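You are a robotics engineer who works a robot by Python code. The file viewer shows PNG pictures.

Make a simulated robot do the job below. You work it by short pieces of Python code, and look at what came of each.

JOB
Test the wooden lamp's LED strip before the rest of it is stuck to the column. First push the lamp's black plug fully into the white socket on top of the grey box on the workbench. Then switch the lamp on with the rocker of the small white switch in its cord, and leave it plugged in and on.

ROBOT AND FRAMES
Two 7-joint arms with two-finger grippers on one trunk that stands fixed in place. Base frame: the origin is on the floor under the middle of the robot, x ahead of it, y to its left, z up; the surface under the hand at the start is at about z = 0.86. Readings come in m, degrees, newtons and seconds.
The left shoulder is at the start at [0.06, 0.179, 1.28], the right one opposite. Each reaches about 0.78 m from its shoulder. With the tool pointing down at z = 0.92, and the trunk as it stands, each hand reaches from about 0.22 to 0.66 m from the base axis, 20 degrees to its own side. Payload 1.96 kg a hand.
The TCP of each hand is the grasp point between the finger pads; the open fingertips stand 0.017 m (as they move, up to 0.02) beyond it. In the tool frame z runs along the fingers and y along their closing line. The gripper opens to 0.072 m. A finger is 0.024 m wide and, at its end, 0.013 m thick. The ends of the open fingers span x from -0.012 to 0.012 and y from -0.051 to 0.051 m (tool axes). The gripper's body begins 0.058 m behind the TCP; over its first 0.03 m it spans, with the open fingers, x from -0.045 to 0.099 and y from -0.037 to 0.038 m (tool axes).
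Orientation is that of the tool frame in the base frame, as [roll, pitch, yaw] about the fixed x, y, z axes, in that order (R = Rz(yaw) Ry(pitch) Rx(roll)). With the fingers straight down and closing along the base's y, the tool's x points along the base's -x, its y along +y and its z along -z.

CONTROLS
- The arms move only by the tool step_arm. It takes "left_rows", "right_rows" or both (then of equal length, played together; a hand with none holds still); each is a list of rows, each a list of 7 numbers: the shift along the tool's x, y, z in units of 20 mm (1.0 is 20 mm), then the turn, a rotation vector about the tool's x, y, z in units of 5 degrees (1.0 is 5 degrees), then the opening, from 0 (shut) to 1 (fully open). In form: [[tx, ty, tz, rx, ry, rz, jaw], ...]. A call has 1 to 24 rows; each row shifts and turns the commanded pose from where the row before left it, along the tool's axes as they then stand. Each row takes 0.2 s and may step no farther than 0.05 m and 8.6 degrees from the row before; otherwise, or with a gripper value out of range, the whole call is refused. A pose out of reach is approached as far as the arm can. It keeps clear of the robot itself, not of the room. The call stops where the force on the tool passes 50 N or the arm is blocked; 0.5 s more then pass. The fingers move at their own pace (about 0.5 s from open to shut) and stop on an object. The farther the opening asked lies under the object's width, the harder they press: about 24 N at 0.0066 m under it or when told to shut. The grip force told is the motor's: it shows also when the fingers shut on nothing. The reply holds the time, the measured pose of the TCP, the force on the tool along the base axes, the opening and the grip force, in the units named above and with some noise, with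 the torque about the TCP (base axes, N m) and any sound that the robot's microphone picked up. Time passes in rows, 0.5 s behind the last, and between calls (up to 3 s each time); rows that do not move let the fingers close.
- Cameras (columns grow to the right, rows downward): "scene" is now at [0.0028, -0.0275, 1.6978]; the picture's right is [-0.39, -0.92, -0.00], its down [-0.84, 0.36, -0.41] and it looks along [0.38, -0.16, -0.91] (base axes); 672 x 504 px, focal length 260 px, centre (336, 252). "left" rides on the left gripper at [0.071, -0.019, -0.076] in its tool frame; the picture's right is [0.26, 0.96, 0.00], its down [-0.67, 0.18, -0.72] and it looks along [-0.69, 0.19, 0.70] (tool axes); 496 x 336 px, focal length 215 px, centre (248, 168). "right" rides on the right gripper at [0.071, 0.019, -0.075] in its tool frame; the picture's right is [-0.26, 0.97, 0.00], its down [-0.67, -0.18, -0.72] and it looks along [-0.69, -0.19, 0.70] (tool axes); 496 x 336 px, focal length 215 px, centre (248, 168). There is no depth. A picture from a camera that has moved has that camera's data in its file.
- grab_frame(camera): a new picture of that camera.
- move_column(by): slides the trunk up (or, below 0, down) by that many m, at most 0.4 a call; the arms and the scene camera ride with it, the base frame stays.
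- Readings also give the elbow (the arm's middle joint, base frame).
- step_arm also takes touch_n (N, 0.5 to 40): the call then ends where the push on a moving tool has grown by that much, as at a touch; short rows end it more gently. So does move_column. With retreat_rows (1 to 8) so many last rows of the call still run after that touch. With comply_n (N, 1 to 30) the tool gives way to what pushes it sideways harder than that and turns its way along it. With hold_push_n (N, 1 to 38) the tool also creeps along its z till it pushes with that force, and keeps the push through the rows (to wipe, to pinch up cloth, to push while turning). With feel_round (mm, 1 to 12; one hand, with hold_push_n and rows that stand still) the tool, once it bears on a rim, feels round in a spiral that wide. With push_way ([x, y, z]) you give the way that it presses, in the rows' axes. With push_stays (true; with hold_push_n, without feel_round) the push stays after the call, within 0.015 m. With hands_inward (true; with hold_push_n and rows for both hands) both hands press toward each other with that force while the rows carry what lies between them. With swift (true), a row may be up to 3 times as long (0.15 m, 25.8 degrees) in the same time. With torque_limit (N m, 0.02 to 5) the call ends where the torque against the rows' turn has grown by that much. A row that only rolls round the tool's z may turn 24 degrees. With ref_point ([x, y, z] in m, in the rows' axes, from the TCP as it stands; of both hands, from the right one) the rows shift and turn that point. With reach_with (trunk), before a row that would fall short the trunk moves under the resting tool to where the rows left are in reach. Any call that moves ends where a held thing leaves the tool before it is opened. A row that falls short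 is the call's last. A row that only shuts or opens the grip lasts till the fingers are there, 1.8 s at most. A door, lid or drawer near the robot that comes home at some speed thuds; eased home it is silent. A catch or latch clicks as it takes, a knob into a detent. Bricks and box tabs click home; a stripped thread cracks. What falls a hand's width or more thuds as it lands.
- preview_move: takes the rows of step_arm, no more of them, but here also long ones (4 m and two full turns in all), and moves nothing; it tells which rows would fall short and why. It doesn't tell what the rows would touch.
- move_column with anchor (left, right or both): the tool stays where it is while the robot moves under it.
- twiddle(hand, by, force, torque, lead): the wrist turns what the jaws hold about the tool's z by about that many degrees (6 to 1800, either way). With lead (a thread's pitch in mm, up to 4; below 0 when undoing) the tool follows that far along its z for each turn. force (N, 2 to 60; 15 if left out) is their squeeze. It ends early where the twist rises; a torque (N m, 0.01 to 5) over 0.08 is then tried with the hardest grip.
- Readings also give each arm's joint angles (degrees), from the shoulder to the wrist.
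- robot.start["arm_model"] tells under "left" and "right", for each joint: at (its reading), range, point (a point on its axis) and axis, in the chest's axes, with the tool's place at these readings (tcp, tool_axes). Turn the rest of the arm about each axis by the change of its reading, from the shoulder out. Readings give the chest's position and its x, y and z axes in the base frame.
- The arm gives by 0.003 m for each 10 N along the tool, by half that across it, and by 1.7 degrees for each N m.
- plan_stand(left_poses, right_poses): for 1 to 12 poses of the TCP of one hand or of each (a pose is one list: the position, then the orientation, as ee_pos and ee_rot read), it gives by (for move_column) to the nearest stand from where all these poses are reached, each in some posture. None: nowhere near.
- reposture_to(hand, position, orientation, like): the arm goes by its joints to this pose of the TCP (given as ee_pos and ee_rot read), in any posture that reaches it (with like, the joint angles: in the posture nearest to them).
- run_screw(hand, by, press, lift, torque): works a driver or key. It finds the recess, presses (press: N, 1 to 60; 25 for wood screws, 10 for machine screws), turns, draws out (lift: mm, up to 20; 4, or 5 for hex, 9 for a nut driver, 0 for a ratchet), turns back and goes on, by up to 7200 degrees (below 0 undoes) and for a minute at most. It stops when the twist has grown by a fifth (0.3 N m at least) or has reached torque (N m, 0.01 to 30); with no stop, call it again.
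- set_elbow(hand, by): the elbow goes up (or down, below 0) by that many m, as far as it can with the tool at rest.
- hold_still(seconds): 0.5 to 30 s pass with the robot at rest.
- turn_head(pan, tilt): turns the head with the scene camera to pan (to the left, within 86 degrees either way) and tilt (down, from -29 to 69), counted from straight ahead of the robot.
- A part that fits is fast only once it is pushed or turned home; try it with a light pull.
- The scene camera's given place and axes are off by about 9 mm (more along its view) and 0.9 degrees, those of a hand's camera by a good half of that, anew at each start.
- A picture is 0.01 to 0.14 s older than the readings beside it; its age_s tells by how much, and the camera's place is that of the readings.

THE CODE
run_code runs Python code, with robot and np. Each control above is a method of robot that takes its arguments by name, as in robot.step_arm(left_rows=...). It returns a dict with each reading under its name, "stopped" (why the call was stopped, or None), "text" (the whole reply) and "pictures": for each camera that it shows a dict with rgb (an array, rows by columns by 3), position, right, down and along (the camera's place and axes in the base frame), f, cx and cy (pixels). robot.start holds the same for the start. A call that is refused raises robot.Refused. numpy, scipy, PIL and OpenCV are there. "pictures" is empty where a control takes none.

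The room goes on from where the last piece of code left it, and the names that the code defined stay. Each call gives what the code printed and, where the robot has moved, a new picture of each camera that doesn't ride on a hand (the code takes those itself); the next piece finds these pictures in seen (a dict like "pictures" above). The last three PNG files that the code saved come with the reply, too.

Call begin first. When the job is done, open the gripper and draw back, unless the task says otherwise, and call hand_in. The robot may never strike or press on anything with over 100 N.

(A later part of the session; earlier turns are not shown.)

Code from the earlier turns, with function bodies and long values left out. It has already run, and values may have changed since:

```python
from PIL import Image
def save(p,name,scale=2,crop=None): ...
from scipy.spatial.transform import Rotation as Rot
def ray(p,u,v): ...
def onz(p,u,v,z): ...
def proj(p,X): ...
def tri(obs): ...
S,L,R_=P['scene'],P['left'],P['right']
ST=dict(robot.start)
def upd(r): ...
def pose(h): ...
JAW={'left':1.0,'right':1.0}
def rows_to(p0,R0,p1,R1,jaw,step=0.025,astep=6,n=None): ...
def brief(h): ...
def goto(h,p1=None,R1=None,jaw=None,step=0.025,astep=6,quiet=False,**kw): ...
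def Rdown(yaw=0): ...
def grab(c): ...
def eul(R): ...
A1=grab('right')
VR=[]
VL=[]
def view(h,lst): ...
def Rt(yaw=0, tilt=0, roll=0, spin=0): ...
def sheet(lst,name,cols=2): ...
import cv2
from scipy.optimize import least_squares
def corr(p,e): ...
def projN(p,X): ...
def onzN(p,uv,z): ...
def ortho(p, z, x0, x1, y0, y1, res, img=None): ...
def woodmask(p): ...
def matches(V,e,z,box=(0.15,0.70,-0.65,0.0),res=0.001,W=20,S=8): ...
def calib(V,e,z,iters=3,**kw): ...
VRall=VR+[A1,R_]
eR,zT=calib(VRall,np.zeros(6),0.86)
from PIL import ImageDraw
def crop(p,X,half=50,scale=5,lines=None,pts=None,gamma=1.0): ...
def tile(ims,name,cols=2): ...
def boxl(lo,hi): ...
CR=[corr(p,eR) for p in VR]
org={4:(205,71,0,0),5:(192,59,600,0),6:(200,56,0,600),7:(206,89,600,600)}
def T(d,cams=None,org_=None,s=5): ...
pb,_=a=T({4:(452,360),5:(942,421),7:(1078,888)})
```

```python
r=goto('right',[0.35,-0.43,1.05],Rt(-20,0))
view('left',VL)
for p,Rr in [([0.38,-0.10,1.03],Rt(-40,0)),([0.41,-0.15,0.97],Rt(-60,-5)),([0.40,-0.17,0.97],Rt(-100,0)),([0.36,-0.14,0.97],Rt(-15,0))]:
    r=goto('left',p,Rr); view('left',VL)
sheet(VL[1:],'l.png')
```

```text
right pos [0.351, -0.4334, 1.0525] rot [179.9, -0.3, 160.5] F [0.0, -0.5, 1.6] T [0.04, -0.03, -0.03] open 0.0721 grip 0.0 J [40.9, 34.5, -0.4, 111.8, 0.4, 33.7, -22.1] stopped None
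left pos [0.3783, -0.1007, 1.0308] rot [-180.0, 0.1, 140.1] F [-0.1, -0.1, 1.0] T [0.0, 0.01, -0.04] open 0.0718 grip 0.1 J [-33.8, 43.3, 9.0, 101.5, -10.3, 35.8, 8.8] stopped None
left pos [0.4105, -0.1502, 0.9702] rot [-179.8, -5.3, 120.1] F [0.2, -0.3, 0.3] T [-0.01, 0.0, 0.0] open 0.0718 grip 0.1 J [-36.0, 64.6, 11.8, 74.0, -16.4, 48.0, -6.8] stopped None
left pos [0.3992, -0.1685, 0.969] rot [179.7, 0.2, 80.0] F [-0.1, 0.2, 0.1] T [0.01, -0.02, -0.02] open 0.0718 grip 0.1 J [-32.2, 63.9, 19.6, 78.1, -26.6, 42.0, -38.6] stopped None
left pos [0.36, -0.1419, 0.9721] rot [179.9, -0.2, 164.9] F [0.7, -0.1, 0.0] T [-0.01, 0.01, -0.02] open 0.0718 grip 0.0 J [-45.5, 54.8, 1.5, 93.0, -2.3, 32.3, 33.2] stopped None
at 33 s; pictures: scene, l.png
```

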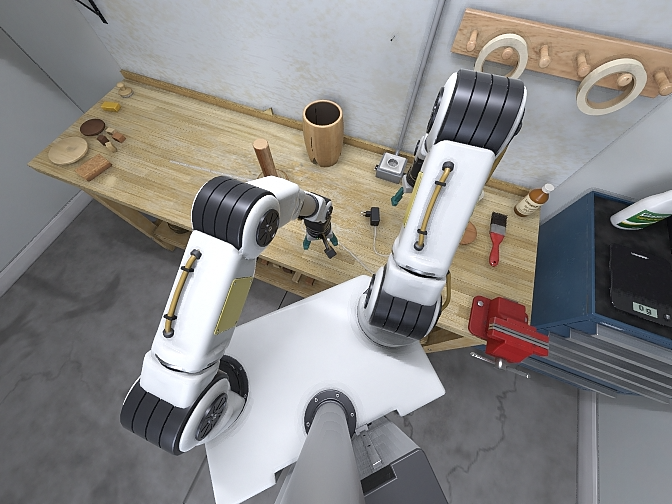

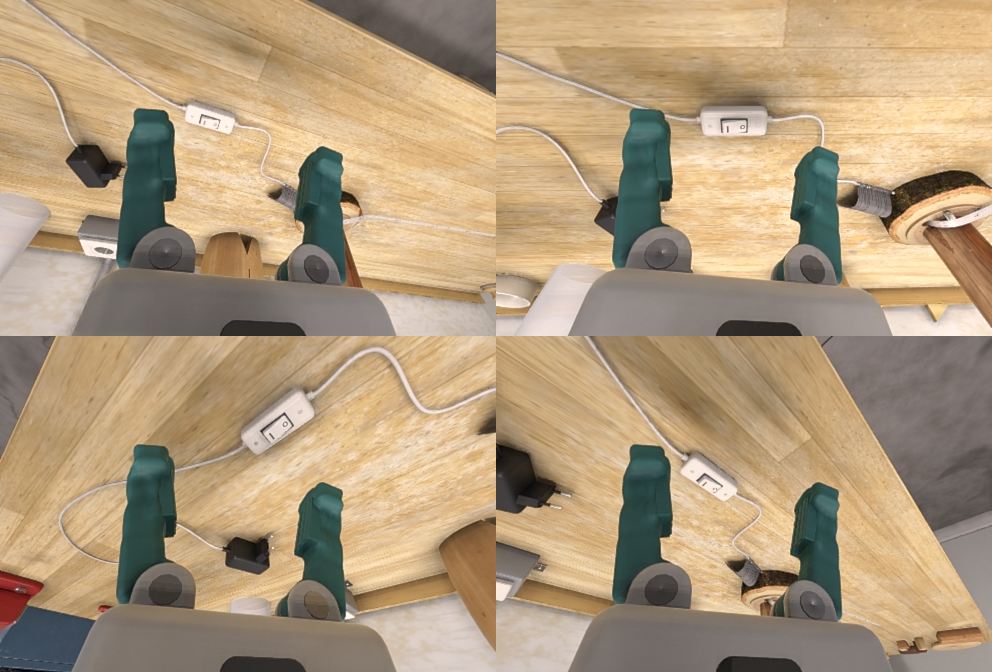

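```python
for p,Rr in [([0.39,-0.21,0.95],Rt(10,0)),([0.40,-0.16,0.93],Rt(-60,-5)),([0.33,-0.12,1.02],Rt(-70,-15))]:
    r=goto('left',p,Rr); view('left',VL)
eL,zL=calib(VL,np.zeros(6),0.86,box=(0.2,0.70,-0.45,0.1))
CL=[corr(p,eL) for p in VL]
tile([crop(CL[i],[0.425,-0.17,0.875],60,5) for i in (2,3,5,6)],'l.png')
```

```text
left pos [0.3906, -0.2081, 0.9468] rot [-180.0, 0.2, -170.3] F [-0.3, 0.1, -0.9] T [0.0, 0.02, -0.01] open 0.0718 grip 0.0 J [-52.0, 69.9, -4.0, 66.5, 5.2, 43.5, 56.6] stopped None
left pos [0.4011, -0.1605, 0.9317] rot [-179.8, -5.3, 120.1] F [0.0, 0.5, -0.3] T [0.01, 0.01, -0.04] open 0.0718 grip 0.2 J [-39.7, 70.9, 8.8, 69.2, -13.5, 45.8, -7.0] stopped None
left pos [0.3278, -0.1207, 1.021] rot [179.9, -14.7, 110.2] F [0.0, -0.6, 0.5] T [0.02, -0.03, -0.03] open 0.0718 grip 0.0 J [-42.7, 49.4, 10.0, 93.8, -16.0, 52.3, -8.2] stopped None
683 e mm [ 1.9351 -4.6422 -1.5878] deg [-0.1884  0.4631 -0.4514] z 0.8582759937098823 med 0.14187410364772757 sd [0.4764 2.1524 2.2722 1.2271 2.4535 2.5784 3.1564]
658 e mm [ 1.963  -5.0099 -2.3165] deg [-0.3562  0.4667 -0.392 ] z 0.8587574660314504 med 0.11917269565646288 sd [0.4723 1.9142 1.9907 1.0384 2.3882 2.4858 2.8375]
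662 e mm [ 1.9707 -4.7474 -2.4895] deg [-0.3468  0.4636 -0.3965] z 0.8591412180503549 med 0.13009494908993535 sd [0.4773 1.9309 2.0118 1.042  2.388  2.4965 2.8638]
[0.8593 0.462  1.5609 3.6325 4.8619 2.3262]
at 39 s; pictures: scene, l.png
```

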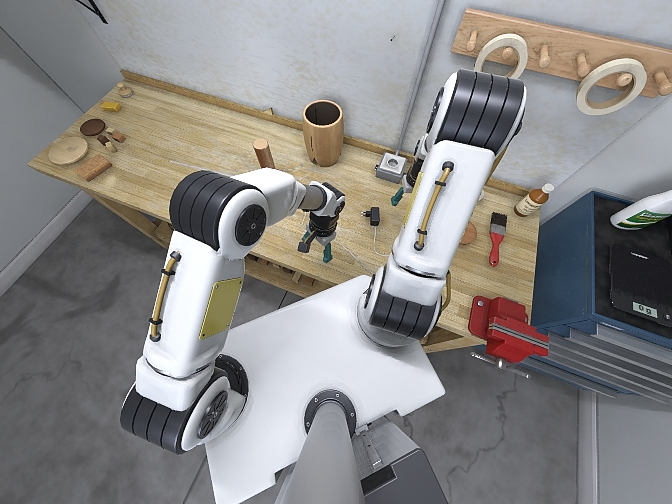

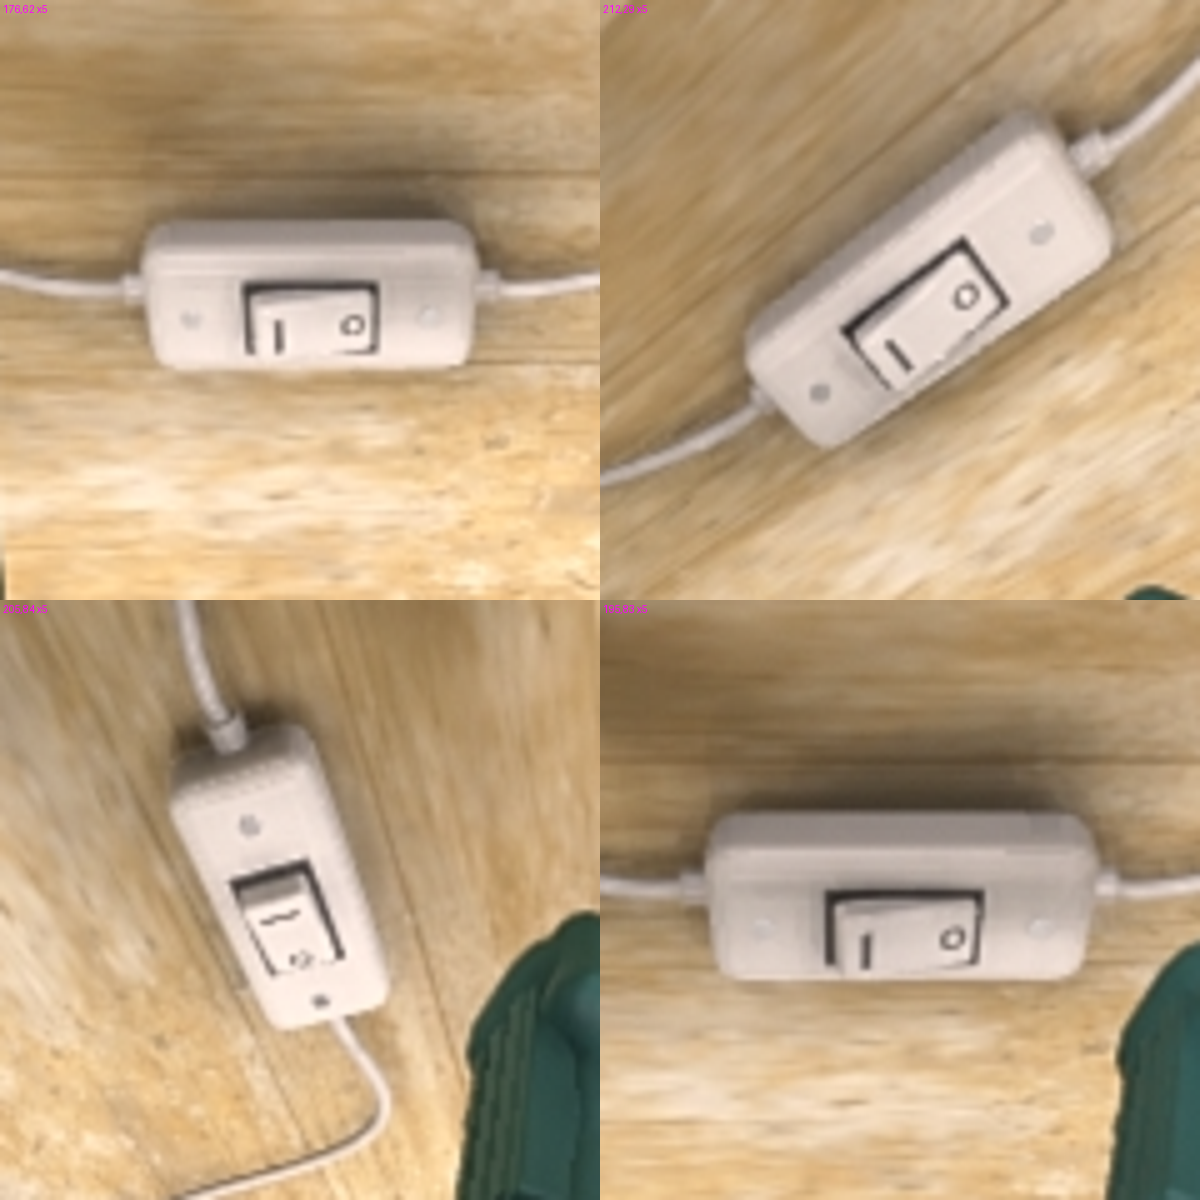

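```python
oL={2:(176,62,0,0),3:(212,29,600,0),5:(208,84,0,600),6:(195,83,600,600)}
print('I',T({2:(279,337),3:(899,355),5:(281,917),6:(866,951)},CL,oL))
print('O',T({2:(352,324),3:(966,296),5:(301,959),6:(952,938)},CL,oL))
print('s1',T({2:(191,320),3:(820,393),5:(250,825),6:(763,929)},CL,oL))
print('s2',T({2:(428,315),3:(1042,235),5:(321,1001),6:(1042,927)},CL,oL))
def plugR(beta,rho):
    # columns b,a,c ; rho=0: pins to the left, rho=90: pins down
    return Rot.from_euler('z',beta,degrees=True).as_matrix()@Rot.from_euler('x',-rho,degrees=True).as_matrix()
def GL(tau):
    t=np.radians(tau);z=np.array([0,-np.sin(t),-np.cos(t)]);y=np.array([1.,0,0]);return np.array([np.cross(y,z),y,z]).T
def GR(th):
    t=np.radians(th);z=np.array([np.sin(t),np.cos(t),0]);y=np.array([0,0,1.]);return np.array([np.cross(y,z),y,z]).T
print(plugR(0,90))
def preview(h,wps):
    p0,R0=pose(h);rows=[]
    for p,Rr in wps:
        rows+=rows_to(p0,R0,np.array(p),Rr,1.0,n=2);p0,R0=np.array(p),Rr
    t=robot.preview_move(**{h+'_rows':rows})['text'];print(h,t);return t
preview('left',[([0.39,-0.255,0.95],plugR(20,0)@GL(10)),([0.39,-0.255,0.884],plugR(20,0)@GL(10)),([0.39,-0.25,1.0],plugR(10,55)@GL(10))])
preview('right',[([0.35,-0.33,1.06],plugR(10,55)@GR(40)),([0.39,-0.27,1.03],plugR(10,55)@GR(40)),([0.45,-0.38,1.02],plugR(-45,90)@GR(40)),([0.59,-0.533,0.98],plugR(-45,90)@GR(40)),([0.59,-0.533,0.93],plugR(-45,90)@GR(40))])
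print([ (np.round(onz(CR[8],u/2,v/2,0.862),3)) for u,v in [(830,286),(760,256),(670,188),(560,105),(440,75),(340,125),(315,190),(385,286),(520,238),(575,270)]])
```

```text
I (array([ 0.4233, -0.1745,  0.8839]), np.float64(1.6630624232100217))
O (array([ 0.4325, -0.1651,  0.8808]), np.float64(1.9040125481427026))
s1 (array([ 0.4122, -0.1859,  0.8782]), np.float64(1.4089130669147494))
s2 (array([ 0.4422, -0.1551,  0.8784]), np.float64(2.2366865119837485))
[[ 1.  0.  0.]
 [ 0.  0.  1.]
 [ 0. -1.  0.]]
left every row is in reach
right every row is in reach
[array([ 0.408, -0.194,  0.862]), array([ 0.368, -0.222,  0.862]), array([ 0.301, -0.249,  0.862]), array([ 0.225, -0.28 ,  0.862]), array([ 0.171, -0.329,  0.862]), array([ 0.156, -0.397,  0.862]), array([ 0.175, -0.438,  0.862]), array([ 0.251, -0.44 ,  0.862]), array([ 0.276, -0.341,  0.862]), array([ 0.313, -0.322,  0.862])]
at 39 s; pictures: scene
```

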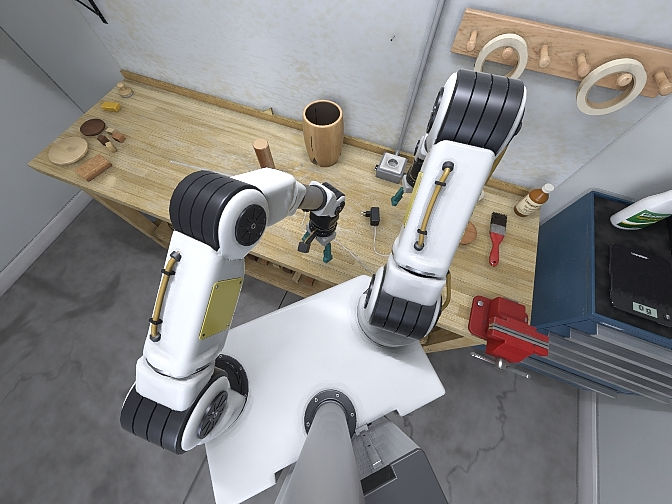

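```python
for tau in (5,10,15):
    preview('left',[([0.39,-0.275,0.95],plugR(22,0)@GL(tau)),([0.39,-0.275,0.882],plugR(22,0)@GL(tau))])
r=goto('left',[0.36,-0.05,1.05],Rt(-60,0))
beta0=-24.6
Rp0=plugR(beta0,0)
O0=np.array([0.4545,-0.3324,0.8765])-Rp0@np.array([0.040,0.037,0])
print(O0)
g=O0+Rp0@np.array([0.015,-0.014,0.006])
r=goto('right',g+[0,0,0.10],Rdown(beta0),jaw=0.7)
r=goto('right',g+[0,0,0.045],Rdown(beta0))
def plugl(O,Rp):
    L=boxl(np.array([0,-0.028,-0.0175]),np.array([0.06,0,0.0175]))
    hexa=[(0.0332,-0.013),(0.0332,0.013),(0.040,0.0177),(0.0468,0.013),(0.0468,-0.013),(0.040,-0.0177),(0.0332,-0.013)]
    L.append([np.array([b,0.018,c]) for b,c in hexa])
    for c in(-0.0095,0.0095): L.append([np.array([0.04,0.018,c]),np.array([0.04,0.037,c])])
    return [[O+Rp@x for x in l] for l in L]
p=corr(view('right',VR),eR)
tile([crop(p,g,150,3,plugl(O0,Rp0))],'r.png',1)
```

```text
left every row is in reach
left every row is in reach
left every row is in reach
left pos [0.3599, -0.0494, 1.0493] rot [-179.9, 0.2, 119.6] F [-0.5, 0.3, 0.7] T [0.01, 0.0, 0.05] open 0.0718 grip 0.1 J [-27.6, 34.3, 10.8, 114.2, -11.2, 32.3, -14.3] stopped None
[ 0.4027 -0.3494  0.8765]
right pos [0.4093, -0.3675, 0.9825] rot [-180.0, -0.1, 155.3] F [-0.8, -0.2, -0.7] T [0.0, -0.06, 0.07] open 0.0498 grip 0.0 J [26.9, 47.8, -1.6, 105.4, 2.7, 26.7, -5.7] stopped None
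right pos [0.4119, -0.3696, 0.9243] rot [179.9, -0.1, 155.3] F [-0.2, -0.3, -0.2] T [0.01, 0.02, 0.01] open 0.0498 grip 0.1 J [27.4, 58.3, -1.2, 99.6, 2.9, 22.1, -6.1] stopped None
at 43 s; pictures: scene, r.png
```

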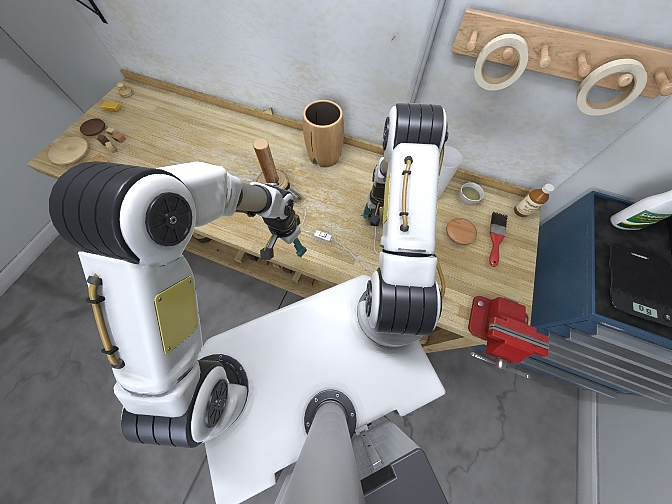

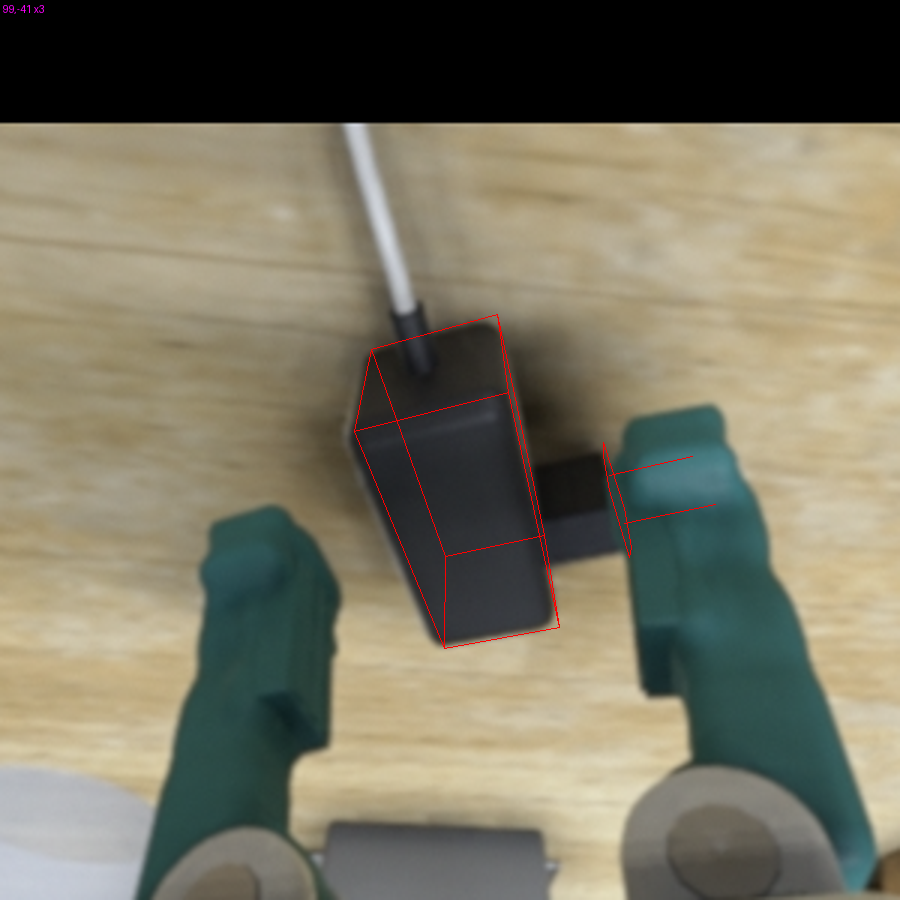

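```python
def still(h,jaw=None,n=3,**kw):
    if jaw is not None: JAW[h]=jaw
    r=upd(robot.step_arm(**{h+'_rows':[[0,0,0,0,0,0,JAW[h]]]*n},**kw));brief(h)
    for l in r['text'].split('\n'):
        if 'sound' in l.lower() or 'heard' in l.lower() or 'click' in l.lower(): print(l)
    return r
g=O0+Rp0@np.array([0.015,-0.0145,0.009])
r=goto('right',g,Rdown(beta0),step=0.01,touch_n=5)
r=still('right',0.0,4)
print(r['text'])
p=corr(view('right',VR),eR)
tile([crop(p,g,150,3,plugl(O0,Rp0))],'r.png',1)
```

```text
right pos [0.41, -0.3696, 0.8862] rot [179.9, 0.0, 155.3] F [-0.5, -0.3, 0.6] T [0.04, -0.03, -0.04] open 0.0498 grip 0.0 J [27.6, 65.4, -1.0, 95.4, 3.0, 19.2, -6.2] stopped None
right pos [0.4097, -0.3699, 0.8863] rot [-179.7, 0.0, 155.3] F [-0.5, 0.1, 0.1] T [0.01, -0.04, 0.0] open 0.032 grip 23.7 J [27.1, 65.3, -1.4, 95.6, 2.9, 19.0, -5.8] stopped None
time_s: 46.1
left_ee_pos: [0.3598, -0.0493, 1.0496]
left_ee_rot: [180.0, 0.1, 119.6]
left_wrist_force: [0.1, -0.3, -0.1]
left_mean force: [0.12, -0.02, 0.05]
left_torque: [0.04, -0.06, -0.03]
left_opening: 0.0718
left_grasp_force: 0.0
left_joint angles: [-27.7, 34.1, 10.7, 114.2, -11.3, 32.4, -14.2]
left_elbow: [0.2158, 0.09, 1.4825]
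right_ee_pos: [0.4097, -0.3699, 0.8863]
right_ee_rot: [-179.7, 0.0, 155.3]
right_wrist_force: [-0.5, 0.1, 0.1]
right_mean force: [-0.12, -0.15, 0.16]
right_torque: [0.01, -0.04, 0.0]
right_opening: 0.032
right_grasp_force: 23.7
right_joint angles: [27.1, 65.3, -1.4, 95.6, 2.9, 19.0, -5.8]
right_elbow: [0.2922, -0.2977, 1.3613]
right joints allow a turn about the tool's z of: [220.0, -210.0]
trunk travel left (down, up): [-0.825, 0.165]
chest position: [0.003, -0.0028, 1.2803]
chest axes: [[1.0, 0.0, -0.0019], [0.0, 1.0, 0.0013], [0.0019, -0.0013, 1.0]]
head pan, tilt: [-22.9, 65.5]
at 46 s; pictures: scene, r.png
```

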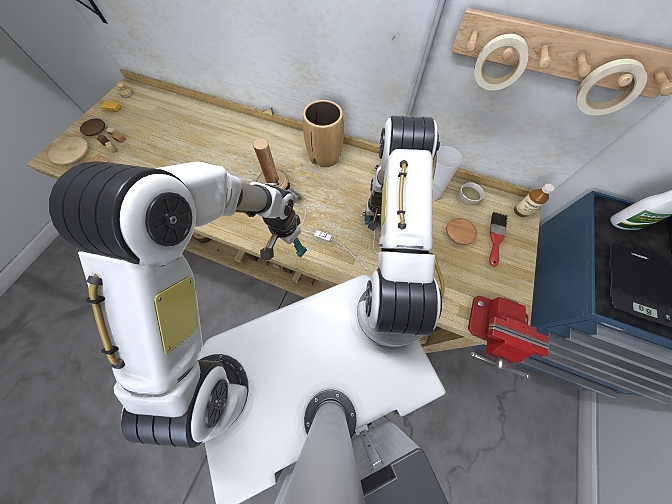

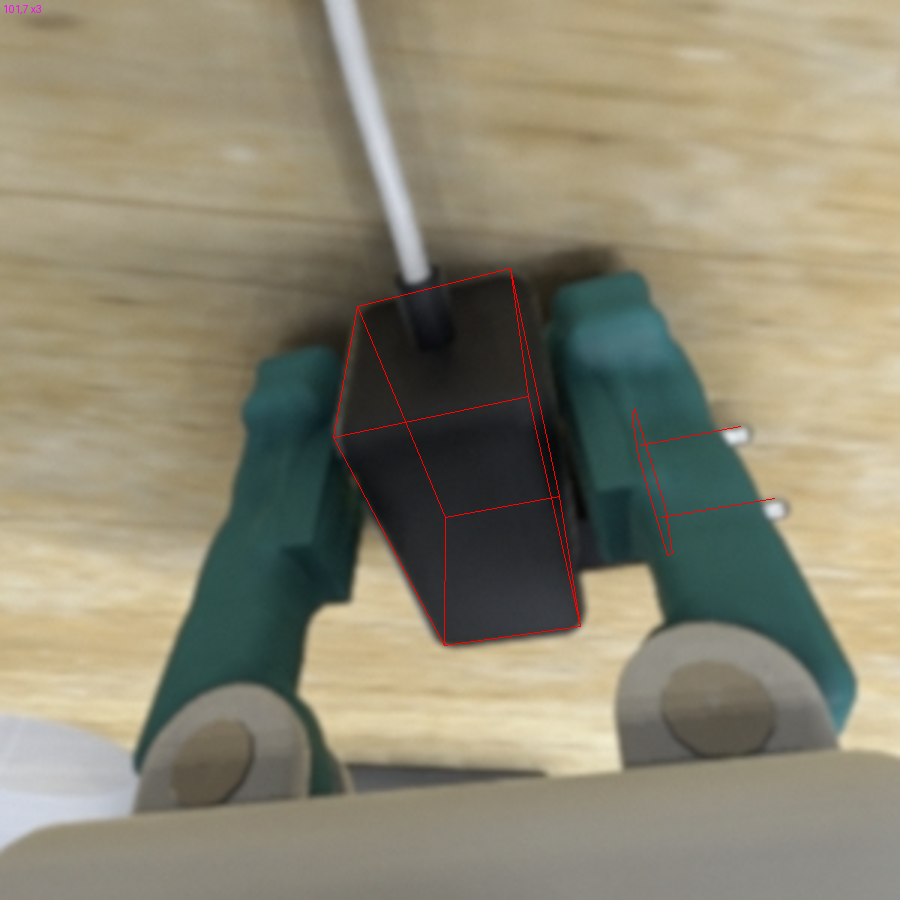

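```python
pg,Rg=pose('right')
O0=O0+Rp0@np.array([0,0.001,0])
O_t=Rg.T@(O0-pg);Rp_t=Rg.T@Rp0
Rp1=plugR(22,0);O1=np.array([0.39,-0.275,0.8765])-Rp1@np.array([0.04,0.009,0])
R1=Rp1@Rp_t.T;p1=O1-R1@O_t
print(p1,eul(R1))
r=goto('right',pg+[0,0,0.025],Rg,step=0.01)
r=still('right');print(ST['right_mean force'])
r=goto('right',p1+[0,0,0.02],R1,step=0.012,astep=5)
p=corr(view('right',VR),eR)
pt_,Rt_=pose('right')
tile([crop(p,pt_,160,3,plugl(pt_+Rt_@O_t,Rt_@Rp_t))],'r.png',1)
save(grab('left'),'l.png')
```

```text
[ 0.3764 -0.3083  0.8863] [-179.7, 0.0, -158.10000000000002]
right pos [0.4098, -0.3669, 0.9128] rot [-179.7, 0.0, 155.3] F [0.7, 0.4, 0.3] T [0.02, 0.03, -0.02] open 0.032 grip 23.8 J [26.9, 60.8, -1.5, 98.5, 2.9, 20.6, -5.7] stopped None
right pos [0.4098, -0.367, 0.9126] rot [-179.7, 0.0, 155.3] F [0.4, -0.1, -0.6] T [-0.02, 0.0, 0.01] open 0.032 grip 23.5 J [26.9, 60.8, -1.5, 98.5, 2.9, 20.6, -5.7] stopped None
[-0.11, -0.08, -1.05]
right pos [0.3758, -0.3084, 0.9064] rot [180.0, 0.0, -158.2] F [0.3, 0.5, -0.6] T [0.0, -0.01, -0.02] open 0.0325 grip 24.1 J [25.8, 57.6, 3.5, 111.5, -15.9, 11.2, -30.2] stopped None
at 50 s; pictures: scene, r.png, l.png
```

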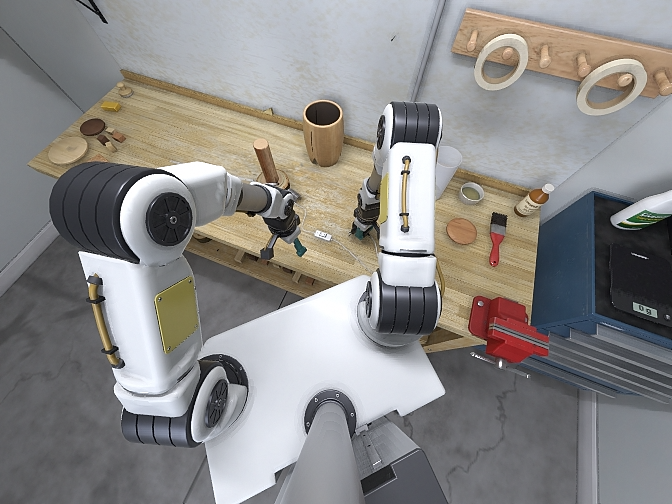

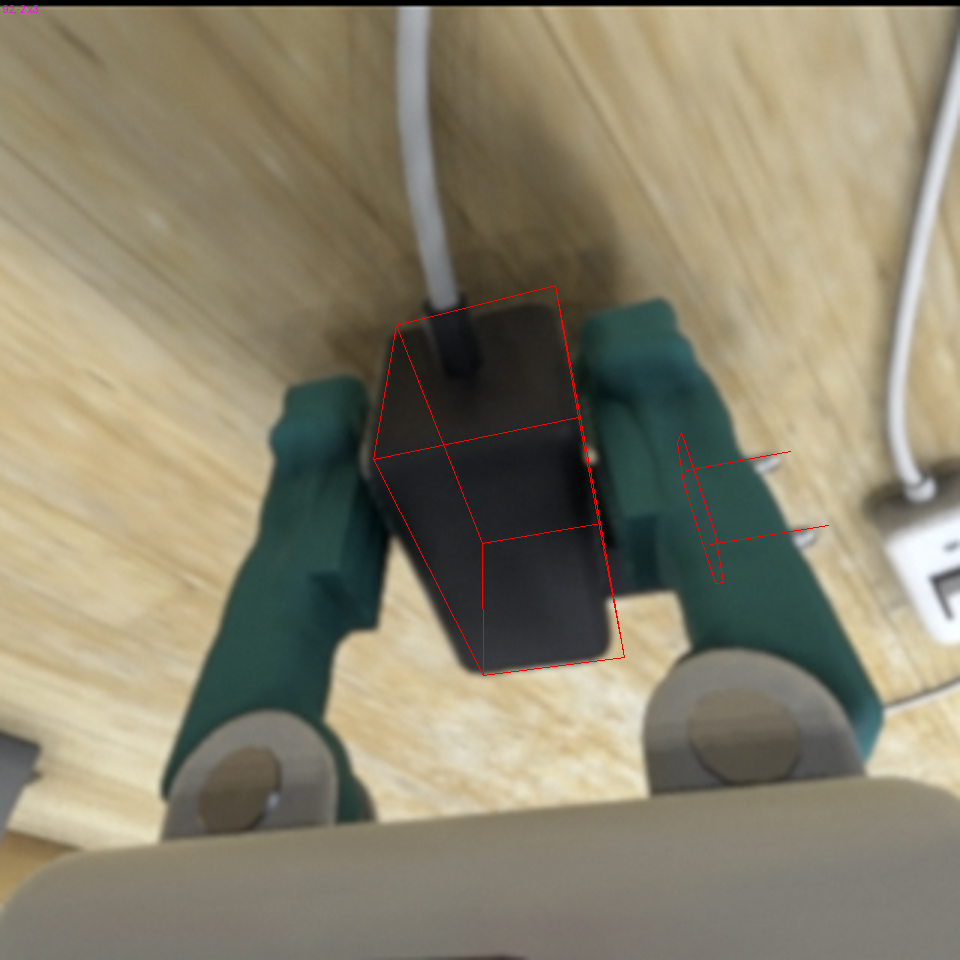

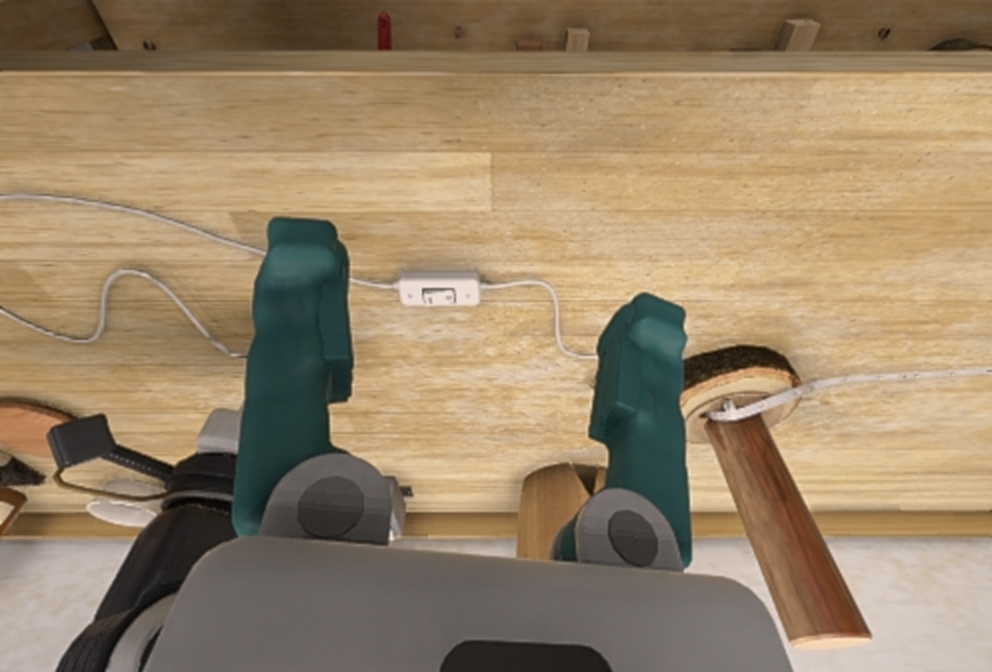

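```python
r=goto('right',p1+[0,0,0.004],R1,step=0.01)
r=goto('right',p1+[0,0,-0.002],R1,step=0.002,touch_n=2.5)
r=still('right',0.65,4)
pp,RR=pose('right')
r=goto('right',pp+[0,0,0.06],RR,step=0.015)
p=corr(view('right',VR),eR)
im1=crop(p,O1+Rp1@[0.03,0,0],75,4,plugl(O1,Rp1))
r=goto('right',[0.36,-0.42,1.02],Rt(20,0))
p=corr(view('right',VR),eR)
im2=crop(p,O1+Rp1@[0.03,0,0],75,4,plugl(O1,Rp1))
tile([im1,im2],'r.png')
```

```text
right pos [0.3761, -0.3076, 0.889] rot [-179.7, 0.3, -158.2] F [0.8, -0.1, -0.4] T [0.01, -0.03, 0.02] open 0.0325 grip 23.5 J [25.2, 60.7, 2.9, 109.8, -15.9, 9.3, -29.9] stopped None
right pos [0.3759, -0.3097, 0.8871] rot [-179.5, 0.0, -157.6] F [0.0, 0.7, 1.2] T [0.03, -0.02, -0.01] open 0.0325 grip 23.8 J [24.7, 61.2, 2.5, 109.3, -16.2, 9.3, -29.9] stopped stopped in row 3 (right hand): the force on the tool changed by as much as was asked; the commanded pose now lies on the row's line, as far along as the tool got
right pos [0.3763, -0.3093, 0.887] rot [-179.5, -0.1, -157.7] F [-0.3, 0.6, -0.9] T [0.0, -0.01, -0.05] open 0.0467 grip 0.0 J [24.7, 61.3, 2.5, 109.2, -16.1, 9.5, -29.9] stopped None
right pos [0.3762, -0.3084, 0.9495] rot [-179.5, -0.1, -157.7] F [0.3, 0.2, 0.3] T [-0.02, 0.0, -0.01] open 0.0467 grip 0.0 J [26.7, 49.0, 4.7, 116.4, -15.7, 14.7, -30.8] stopped None
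right pos [0.3589, -0.4196, 1.0187] rot [-179.9, 0.0, -160.0] F [-0.1, -0.1, -0.1] T [-0.02, -0.02, -0.01] open 0.0467 grip 0.0 J [48.7, 40.4, 11.0, 110.9, -14.4, 29.7, -47.7] stopped None
at 57 s; pictures: scene, r.png
```

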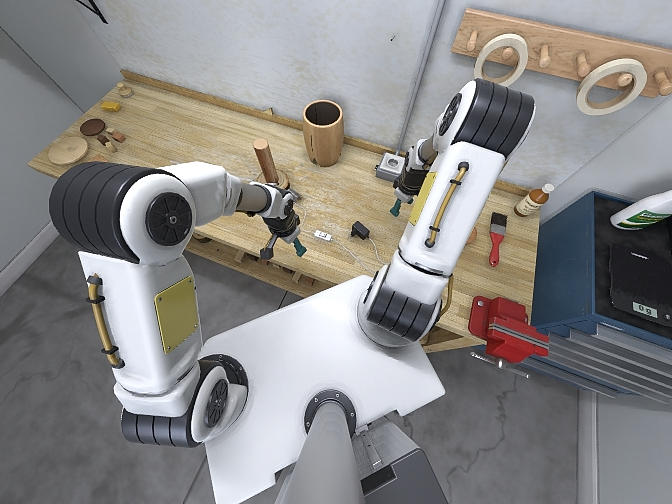

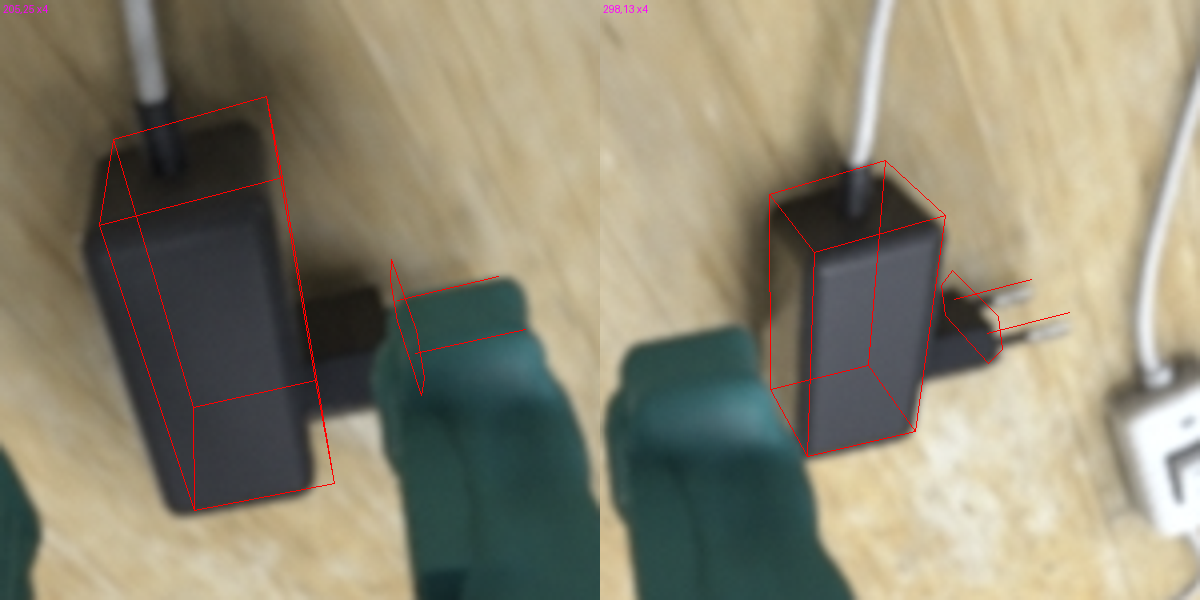

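```python
r=goto('right',[0.33,-0.44,1.05],Rt(-10,0))
O1=O1+Rp1@np.array([0.003,-0.002,0])
RL=Rp1@GL(5)
r=goto('left',O1+Rp1@[0.04,0.04,0.10],RL,jaw=0.0)
r=still('left')
def tool_lines(h,w=0.0,z=0.02):
    pp,RR=pose(h);L=[]
    for s in(-1,1):
        L.append([pp+RR@np.array(x) for x in[(0.012,s*w/2,-0.015),(0.012,s*w/2,z),(-0.012,s*w/2,z),(-0.012,s*w/2,-0.015)]])
    return L
p=corr(view('left',VL),eL)
tile([crop(p,pose('left')[0],110,4,plugl(O1,Rp1)+tool_lines('left'))],'l.png',1)
r=still('right',0.0)
p=corr(grab('right'),eR)
tile([crop(p,pose('right')[0],110,4,tool_lines('right'))],'r.png',1)
```

```text
right pos [0.3313, -0.4414, 1.0502] rot [179.9, 0.2, 169.8] F [0.5, -0.7, -0.5] T [0.0, -0.02, 0.02] open 0.0467 grip 0.0 J [48.8, 33.8, 5.3, 114.0, -5.1, 32.3, -29.9] stopped None
left pos [0.3814, -0.2453, 0.9759] rot [179.8, 4.8, 112.0] F [0.5, -0.2, 0.3] T [0.0, 0.04, 0.0] open 0.0 grip 23.4 J [-45.4, 67.6, 11.8, 66.3, -13.9, 42.6, -8.5] stopped None
left pos [0.3815, -0.2453, 0.9757] rot [179.9, 4.9, 112.1] F [0.8, -0.1, -0.4] T [0.01, 0.0, -0.01] open 0.0 grip 22.3 J [-45.3, 67.6, 11.8, 66.3, -13.9, 42.5, -8.5] stopped None
right pos [0.3308, -0.4422, 1.0493] rot [179.9, 0.0, 170.0] F [-0.1, -0.2, -1.0] T [-0.03, -0.01, -0.02] open 0.0002 grip 22.7 J [48.8, 33.9, 5.2, 114.0, -5.2, 32.4, -30.1] stopped None
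at 63 s; pictures: scene, l.png, r.png
```

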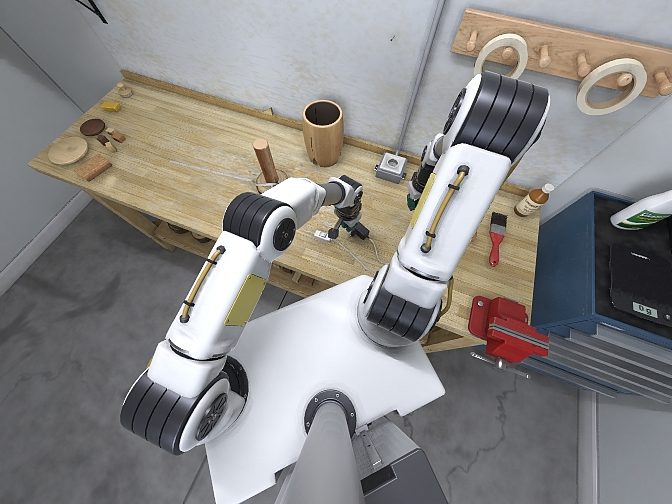

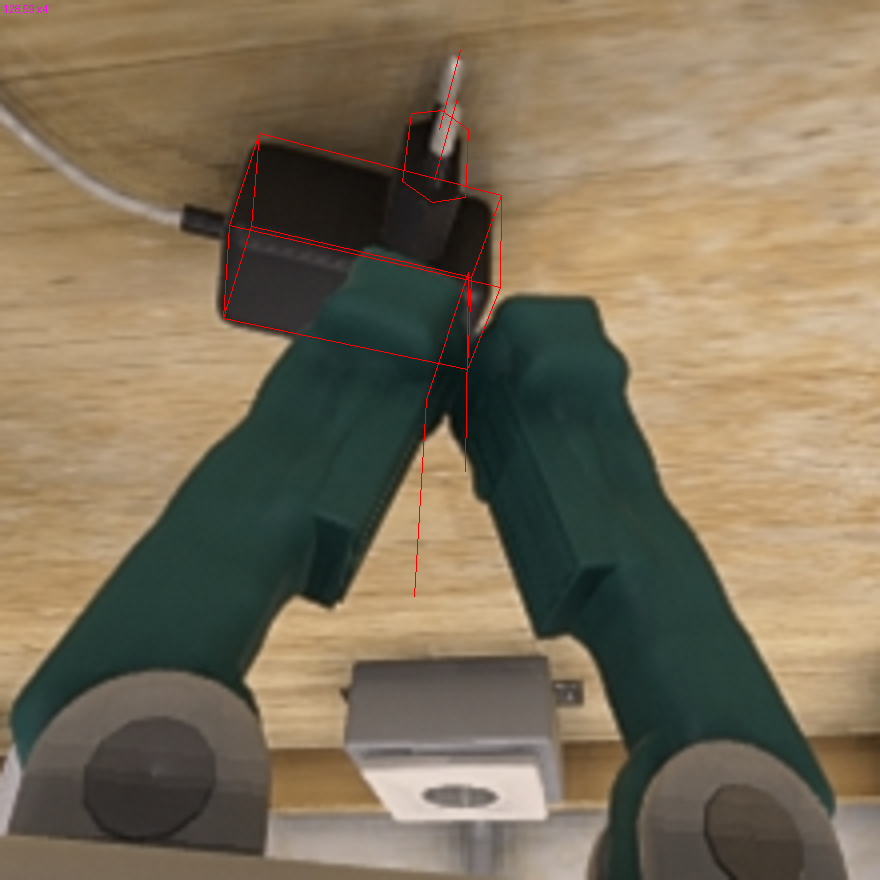

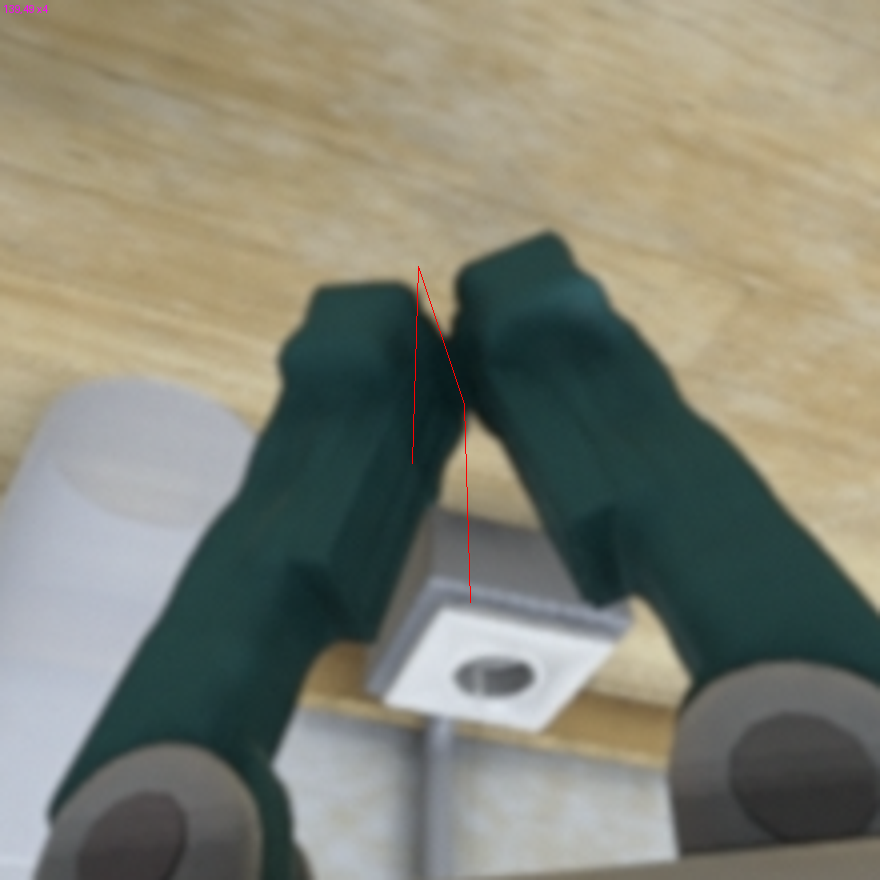

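```python
r=still('right',0.8,1)
O1=O1+Rp1@np.array([-0.0007,-0.0005,0])
RL=Rp1@GL(3)
gl=O1+Rp1@[0.04,0.0155,0.008]
r=goto('left',gl+[0,0,0.06],RL,jaw=0.45,step=0.015)
r=goto('left',gl+[0,0,0.034],RL,step=0.01)
p=corr(view('left',VL),eL)
tile([crop(p,pose('left')[0]+[0,0,-0.02],110,4,plugl(O1,Rp1)+tool_lines('left',0.032),gamma=0.7)],'l.png',1)
pr=corr(grab('right'),eR)
save(pr,'r.png')
print(Rp1.T@(pose('left')[0]-O1))
```

```text
right pos [0.3311, -0.4421, 1.0495] rot [179.9, 0.3, 169.9] F [0.5, -0.6, -0.1] T [0.02, -0.01, 0.03] open 0.0569 grip 0.0 J [48.9, 33.8, 5.4, 114.1, -5.0, 32.0, -30.2] stopped None
left pos [0.3919, -0.2729, 0.9448] rot [-179.9, 3.1, 112.1] F [-1.1, 0.0, 0.0] T [-0.01, -0.02, 0.02] open 0.0322 grip 0.1 J [-48.4, 81.7, 11.9, 44.3, -13.7, 51.8, -9.8] stopped None
left pos [0.3896, -0.2722, 0.9169] rot [-179.9, 3.1, 112.1] F [0.3, -0.5, 0.5] T [0.01, -0.02, -0.04] open 0.0322 grip 0.0 J [-48.9, 86.6, 11.8, 40.2, -13.7, 51.0, -10.2] stopped None
[0.0384 0.0142 0.0404]
at 66 s; pictures: scene, l.png, r.png
```

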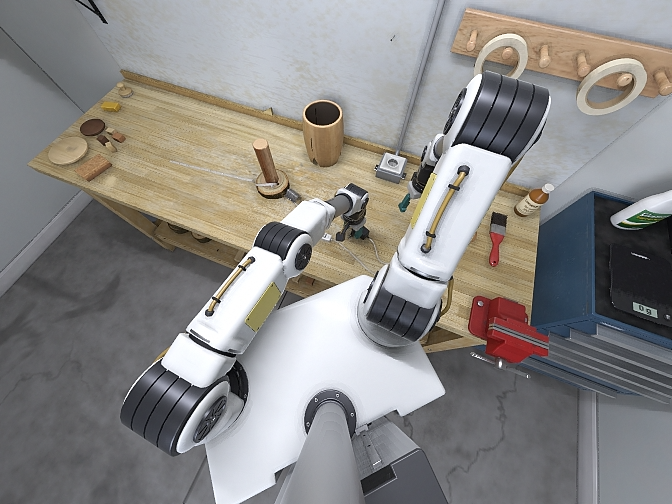

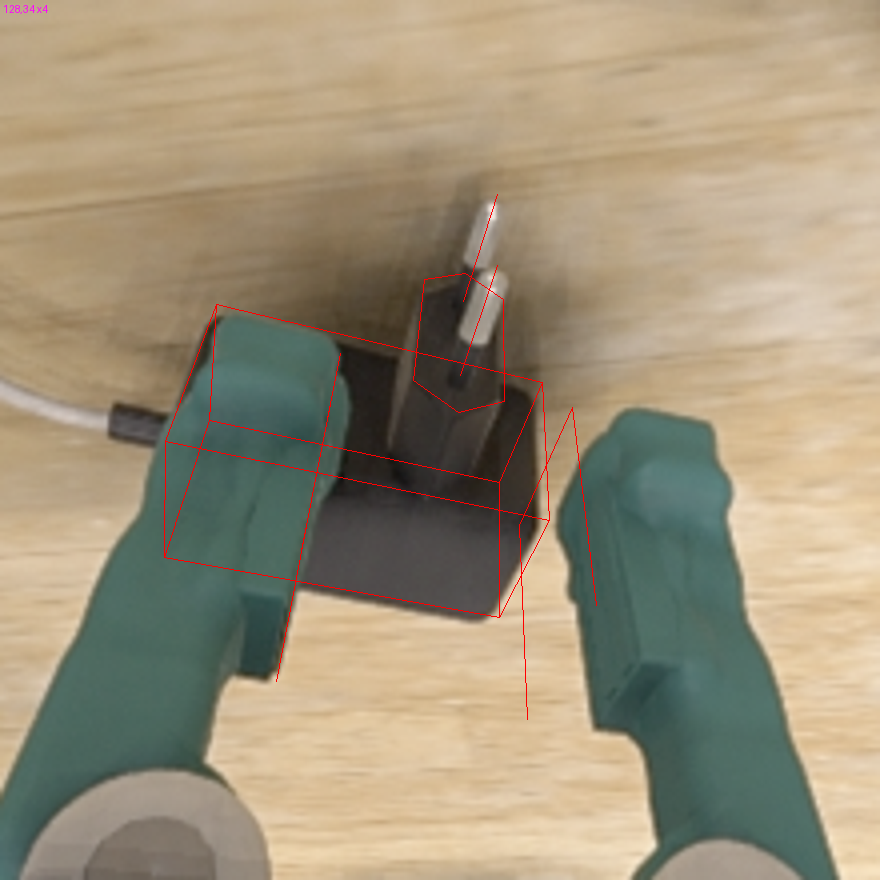

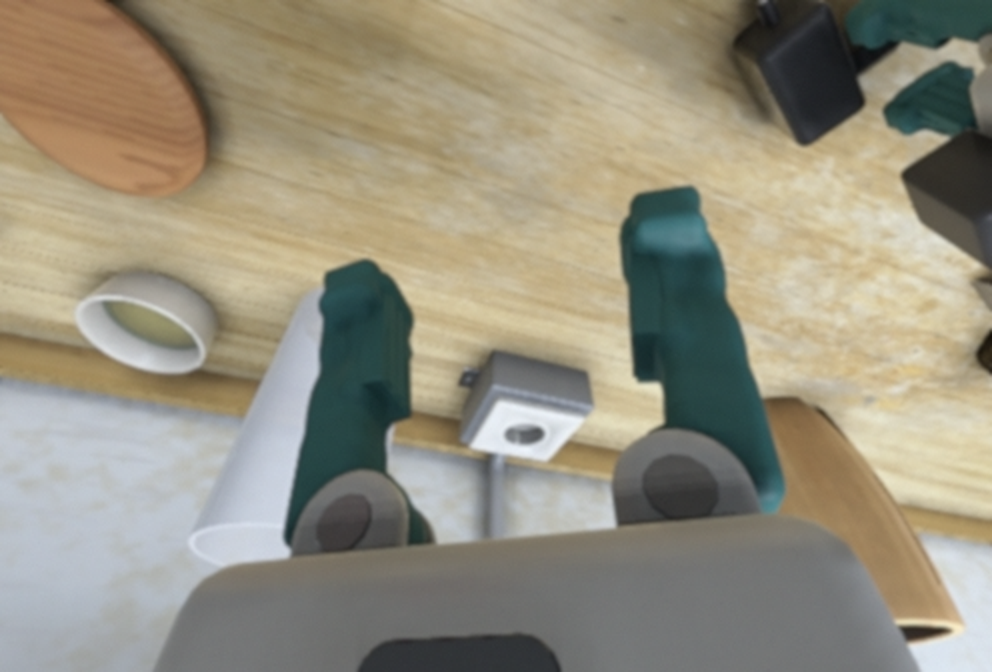

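```python
gl=O1+Rp1@[0.0392,0.0150,0.008]
r=goto('left',gl+[0,0,0.02],RL,step=0.005,touch_n=2.5)
r=goto('left',gl,RL,step=0.005,touch_n=2.5)
p=corr(view('left',VL),eL)
tile([crop(p,pose('left')[0],110,4,plugl(O1,Rp1),gamma=0.7)],'l.png',1)
print(Rp1.T@(pose('left')[0]-O1))
pr=corr(grab('right'),eR)
save(pr,'r.png',5,(340,0,496,110))
```

```text
left pos [0.3914, -0.2683, 0.9043] rot [-179.9, 2.7, 111.9] F [-0.5, -0.5, 0.2] T [0.0, 0.04, 0.06] open 0.0322 grip 0.0 J [-49.1, 89.4, 11.7, 37.0, -13.8, 51.6, -10.8] stopped None
left pos [0.389, -0.2718, 0.8859] rot [179.8, 2.9, 111.8] F [-0.8, 0.5, 0.6] T [0.03, 0.0, -0.01] open 0.0322 grip 0.0 J [-50.3, 95.5, 11.8, 28.7, -13.7, 53.4, -11.3] stopped None
[0.038  0.0148 0.0094]
at 69 s; pictures: scene, l.png, r.png
```

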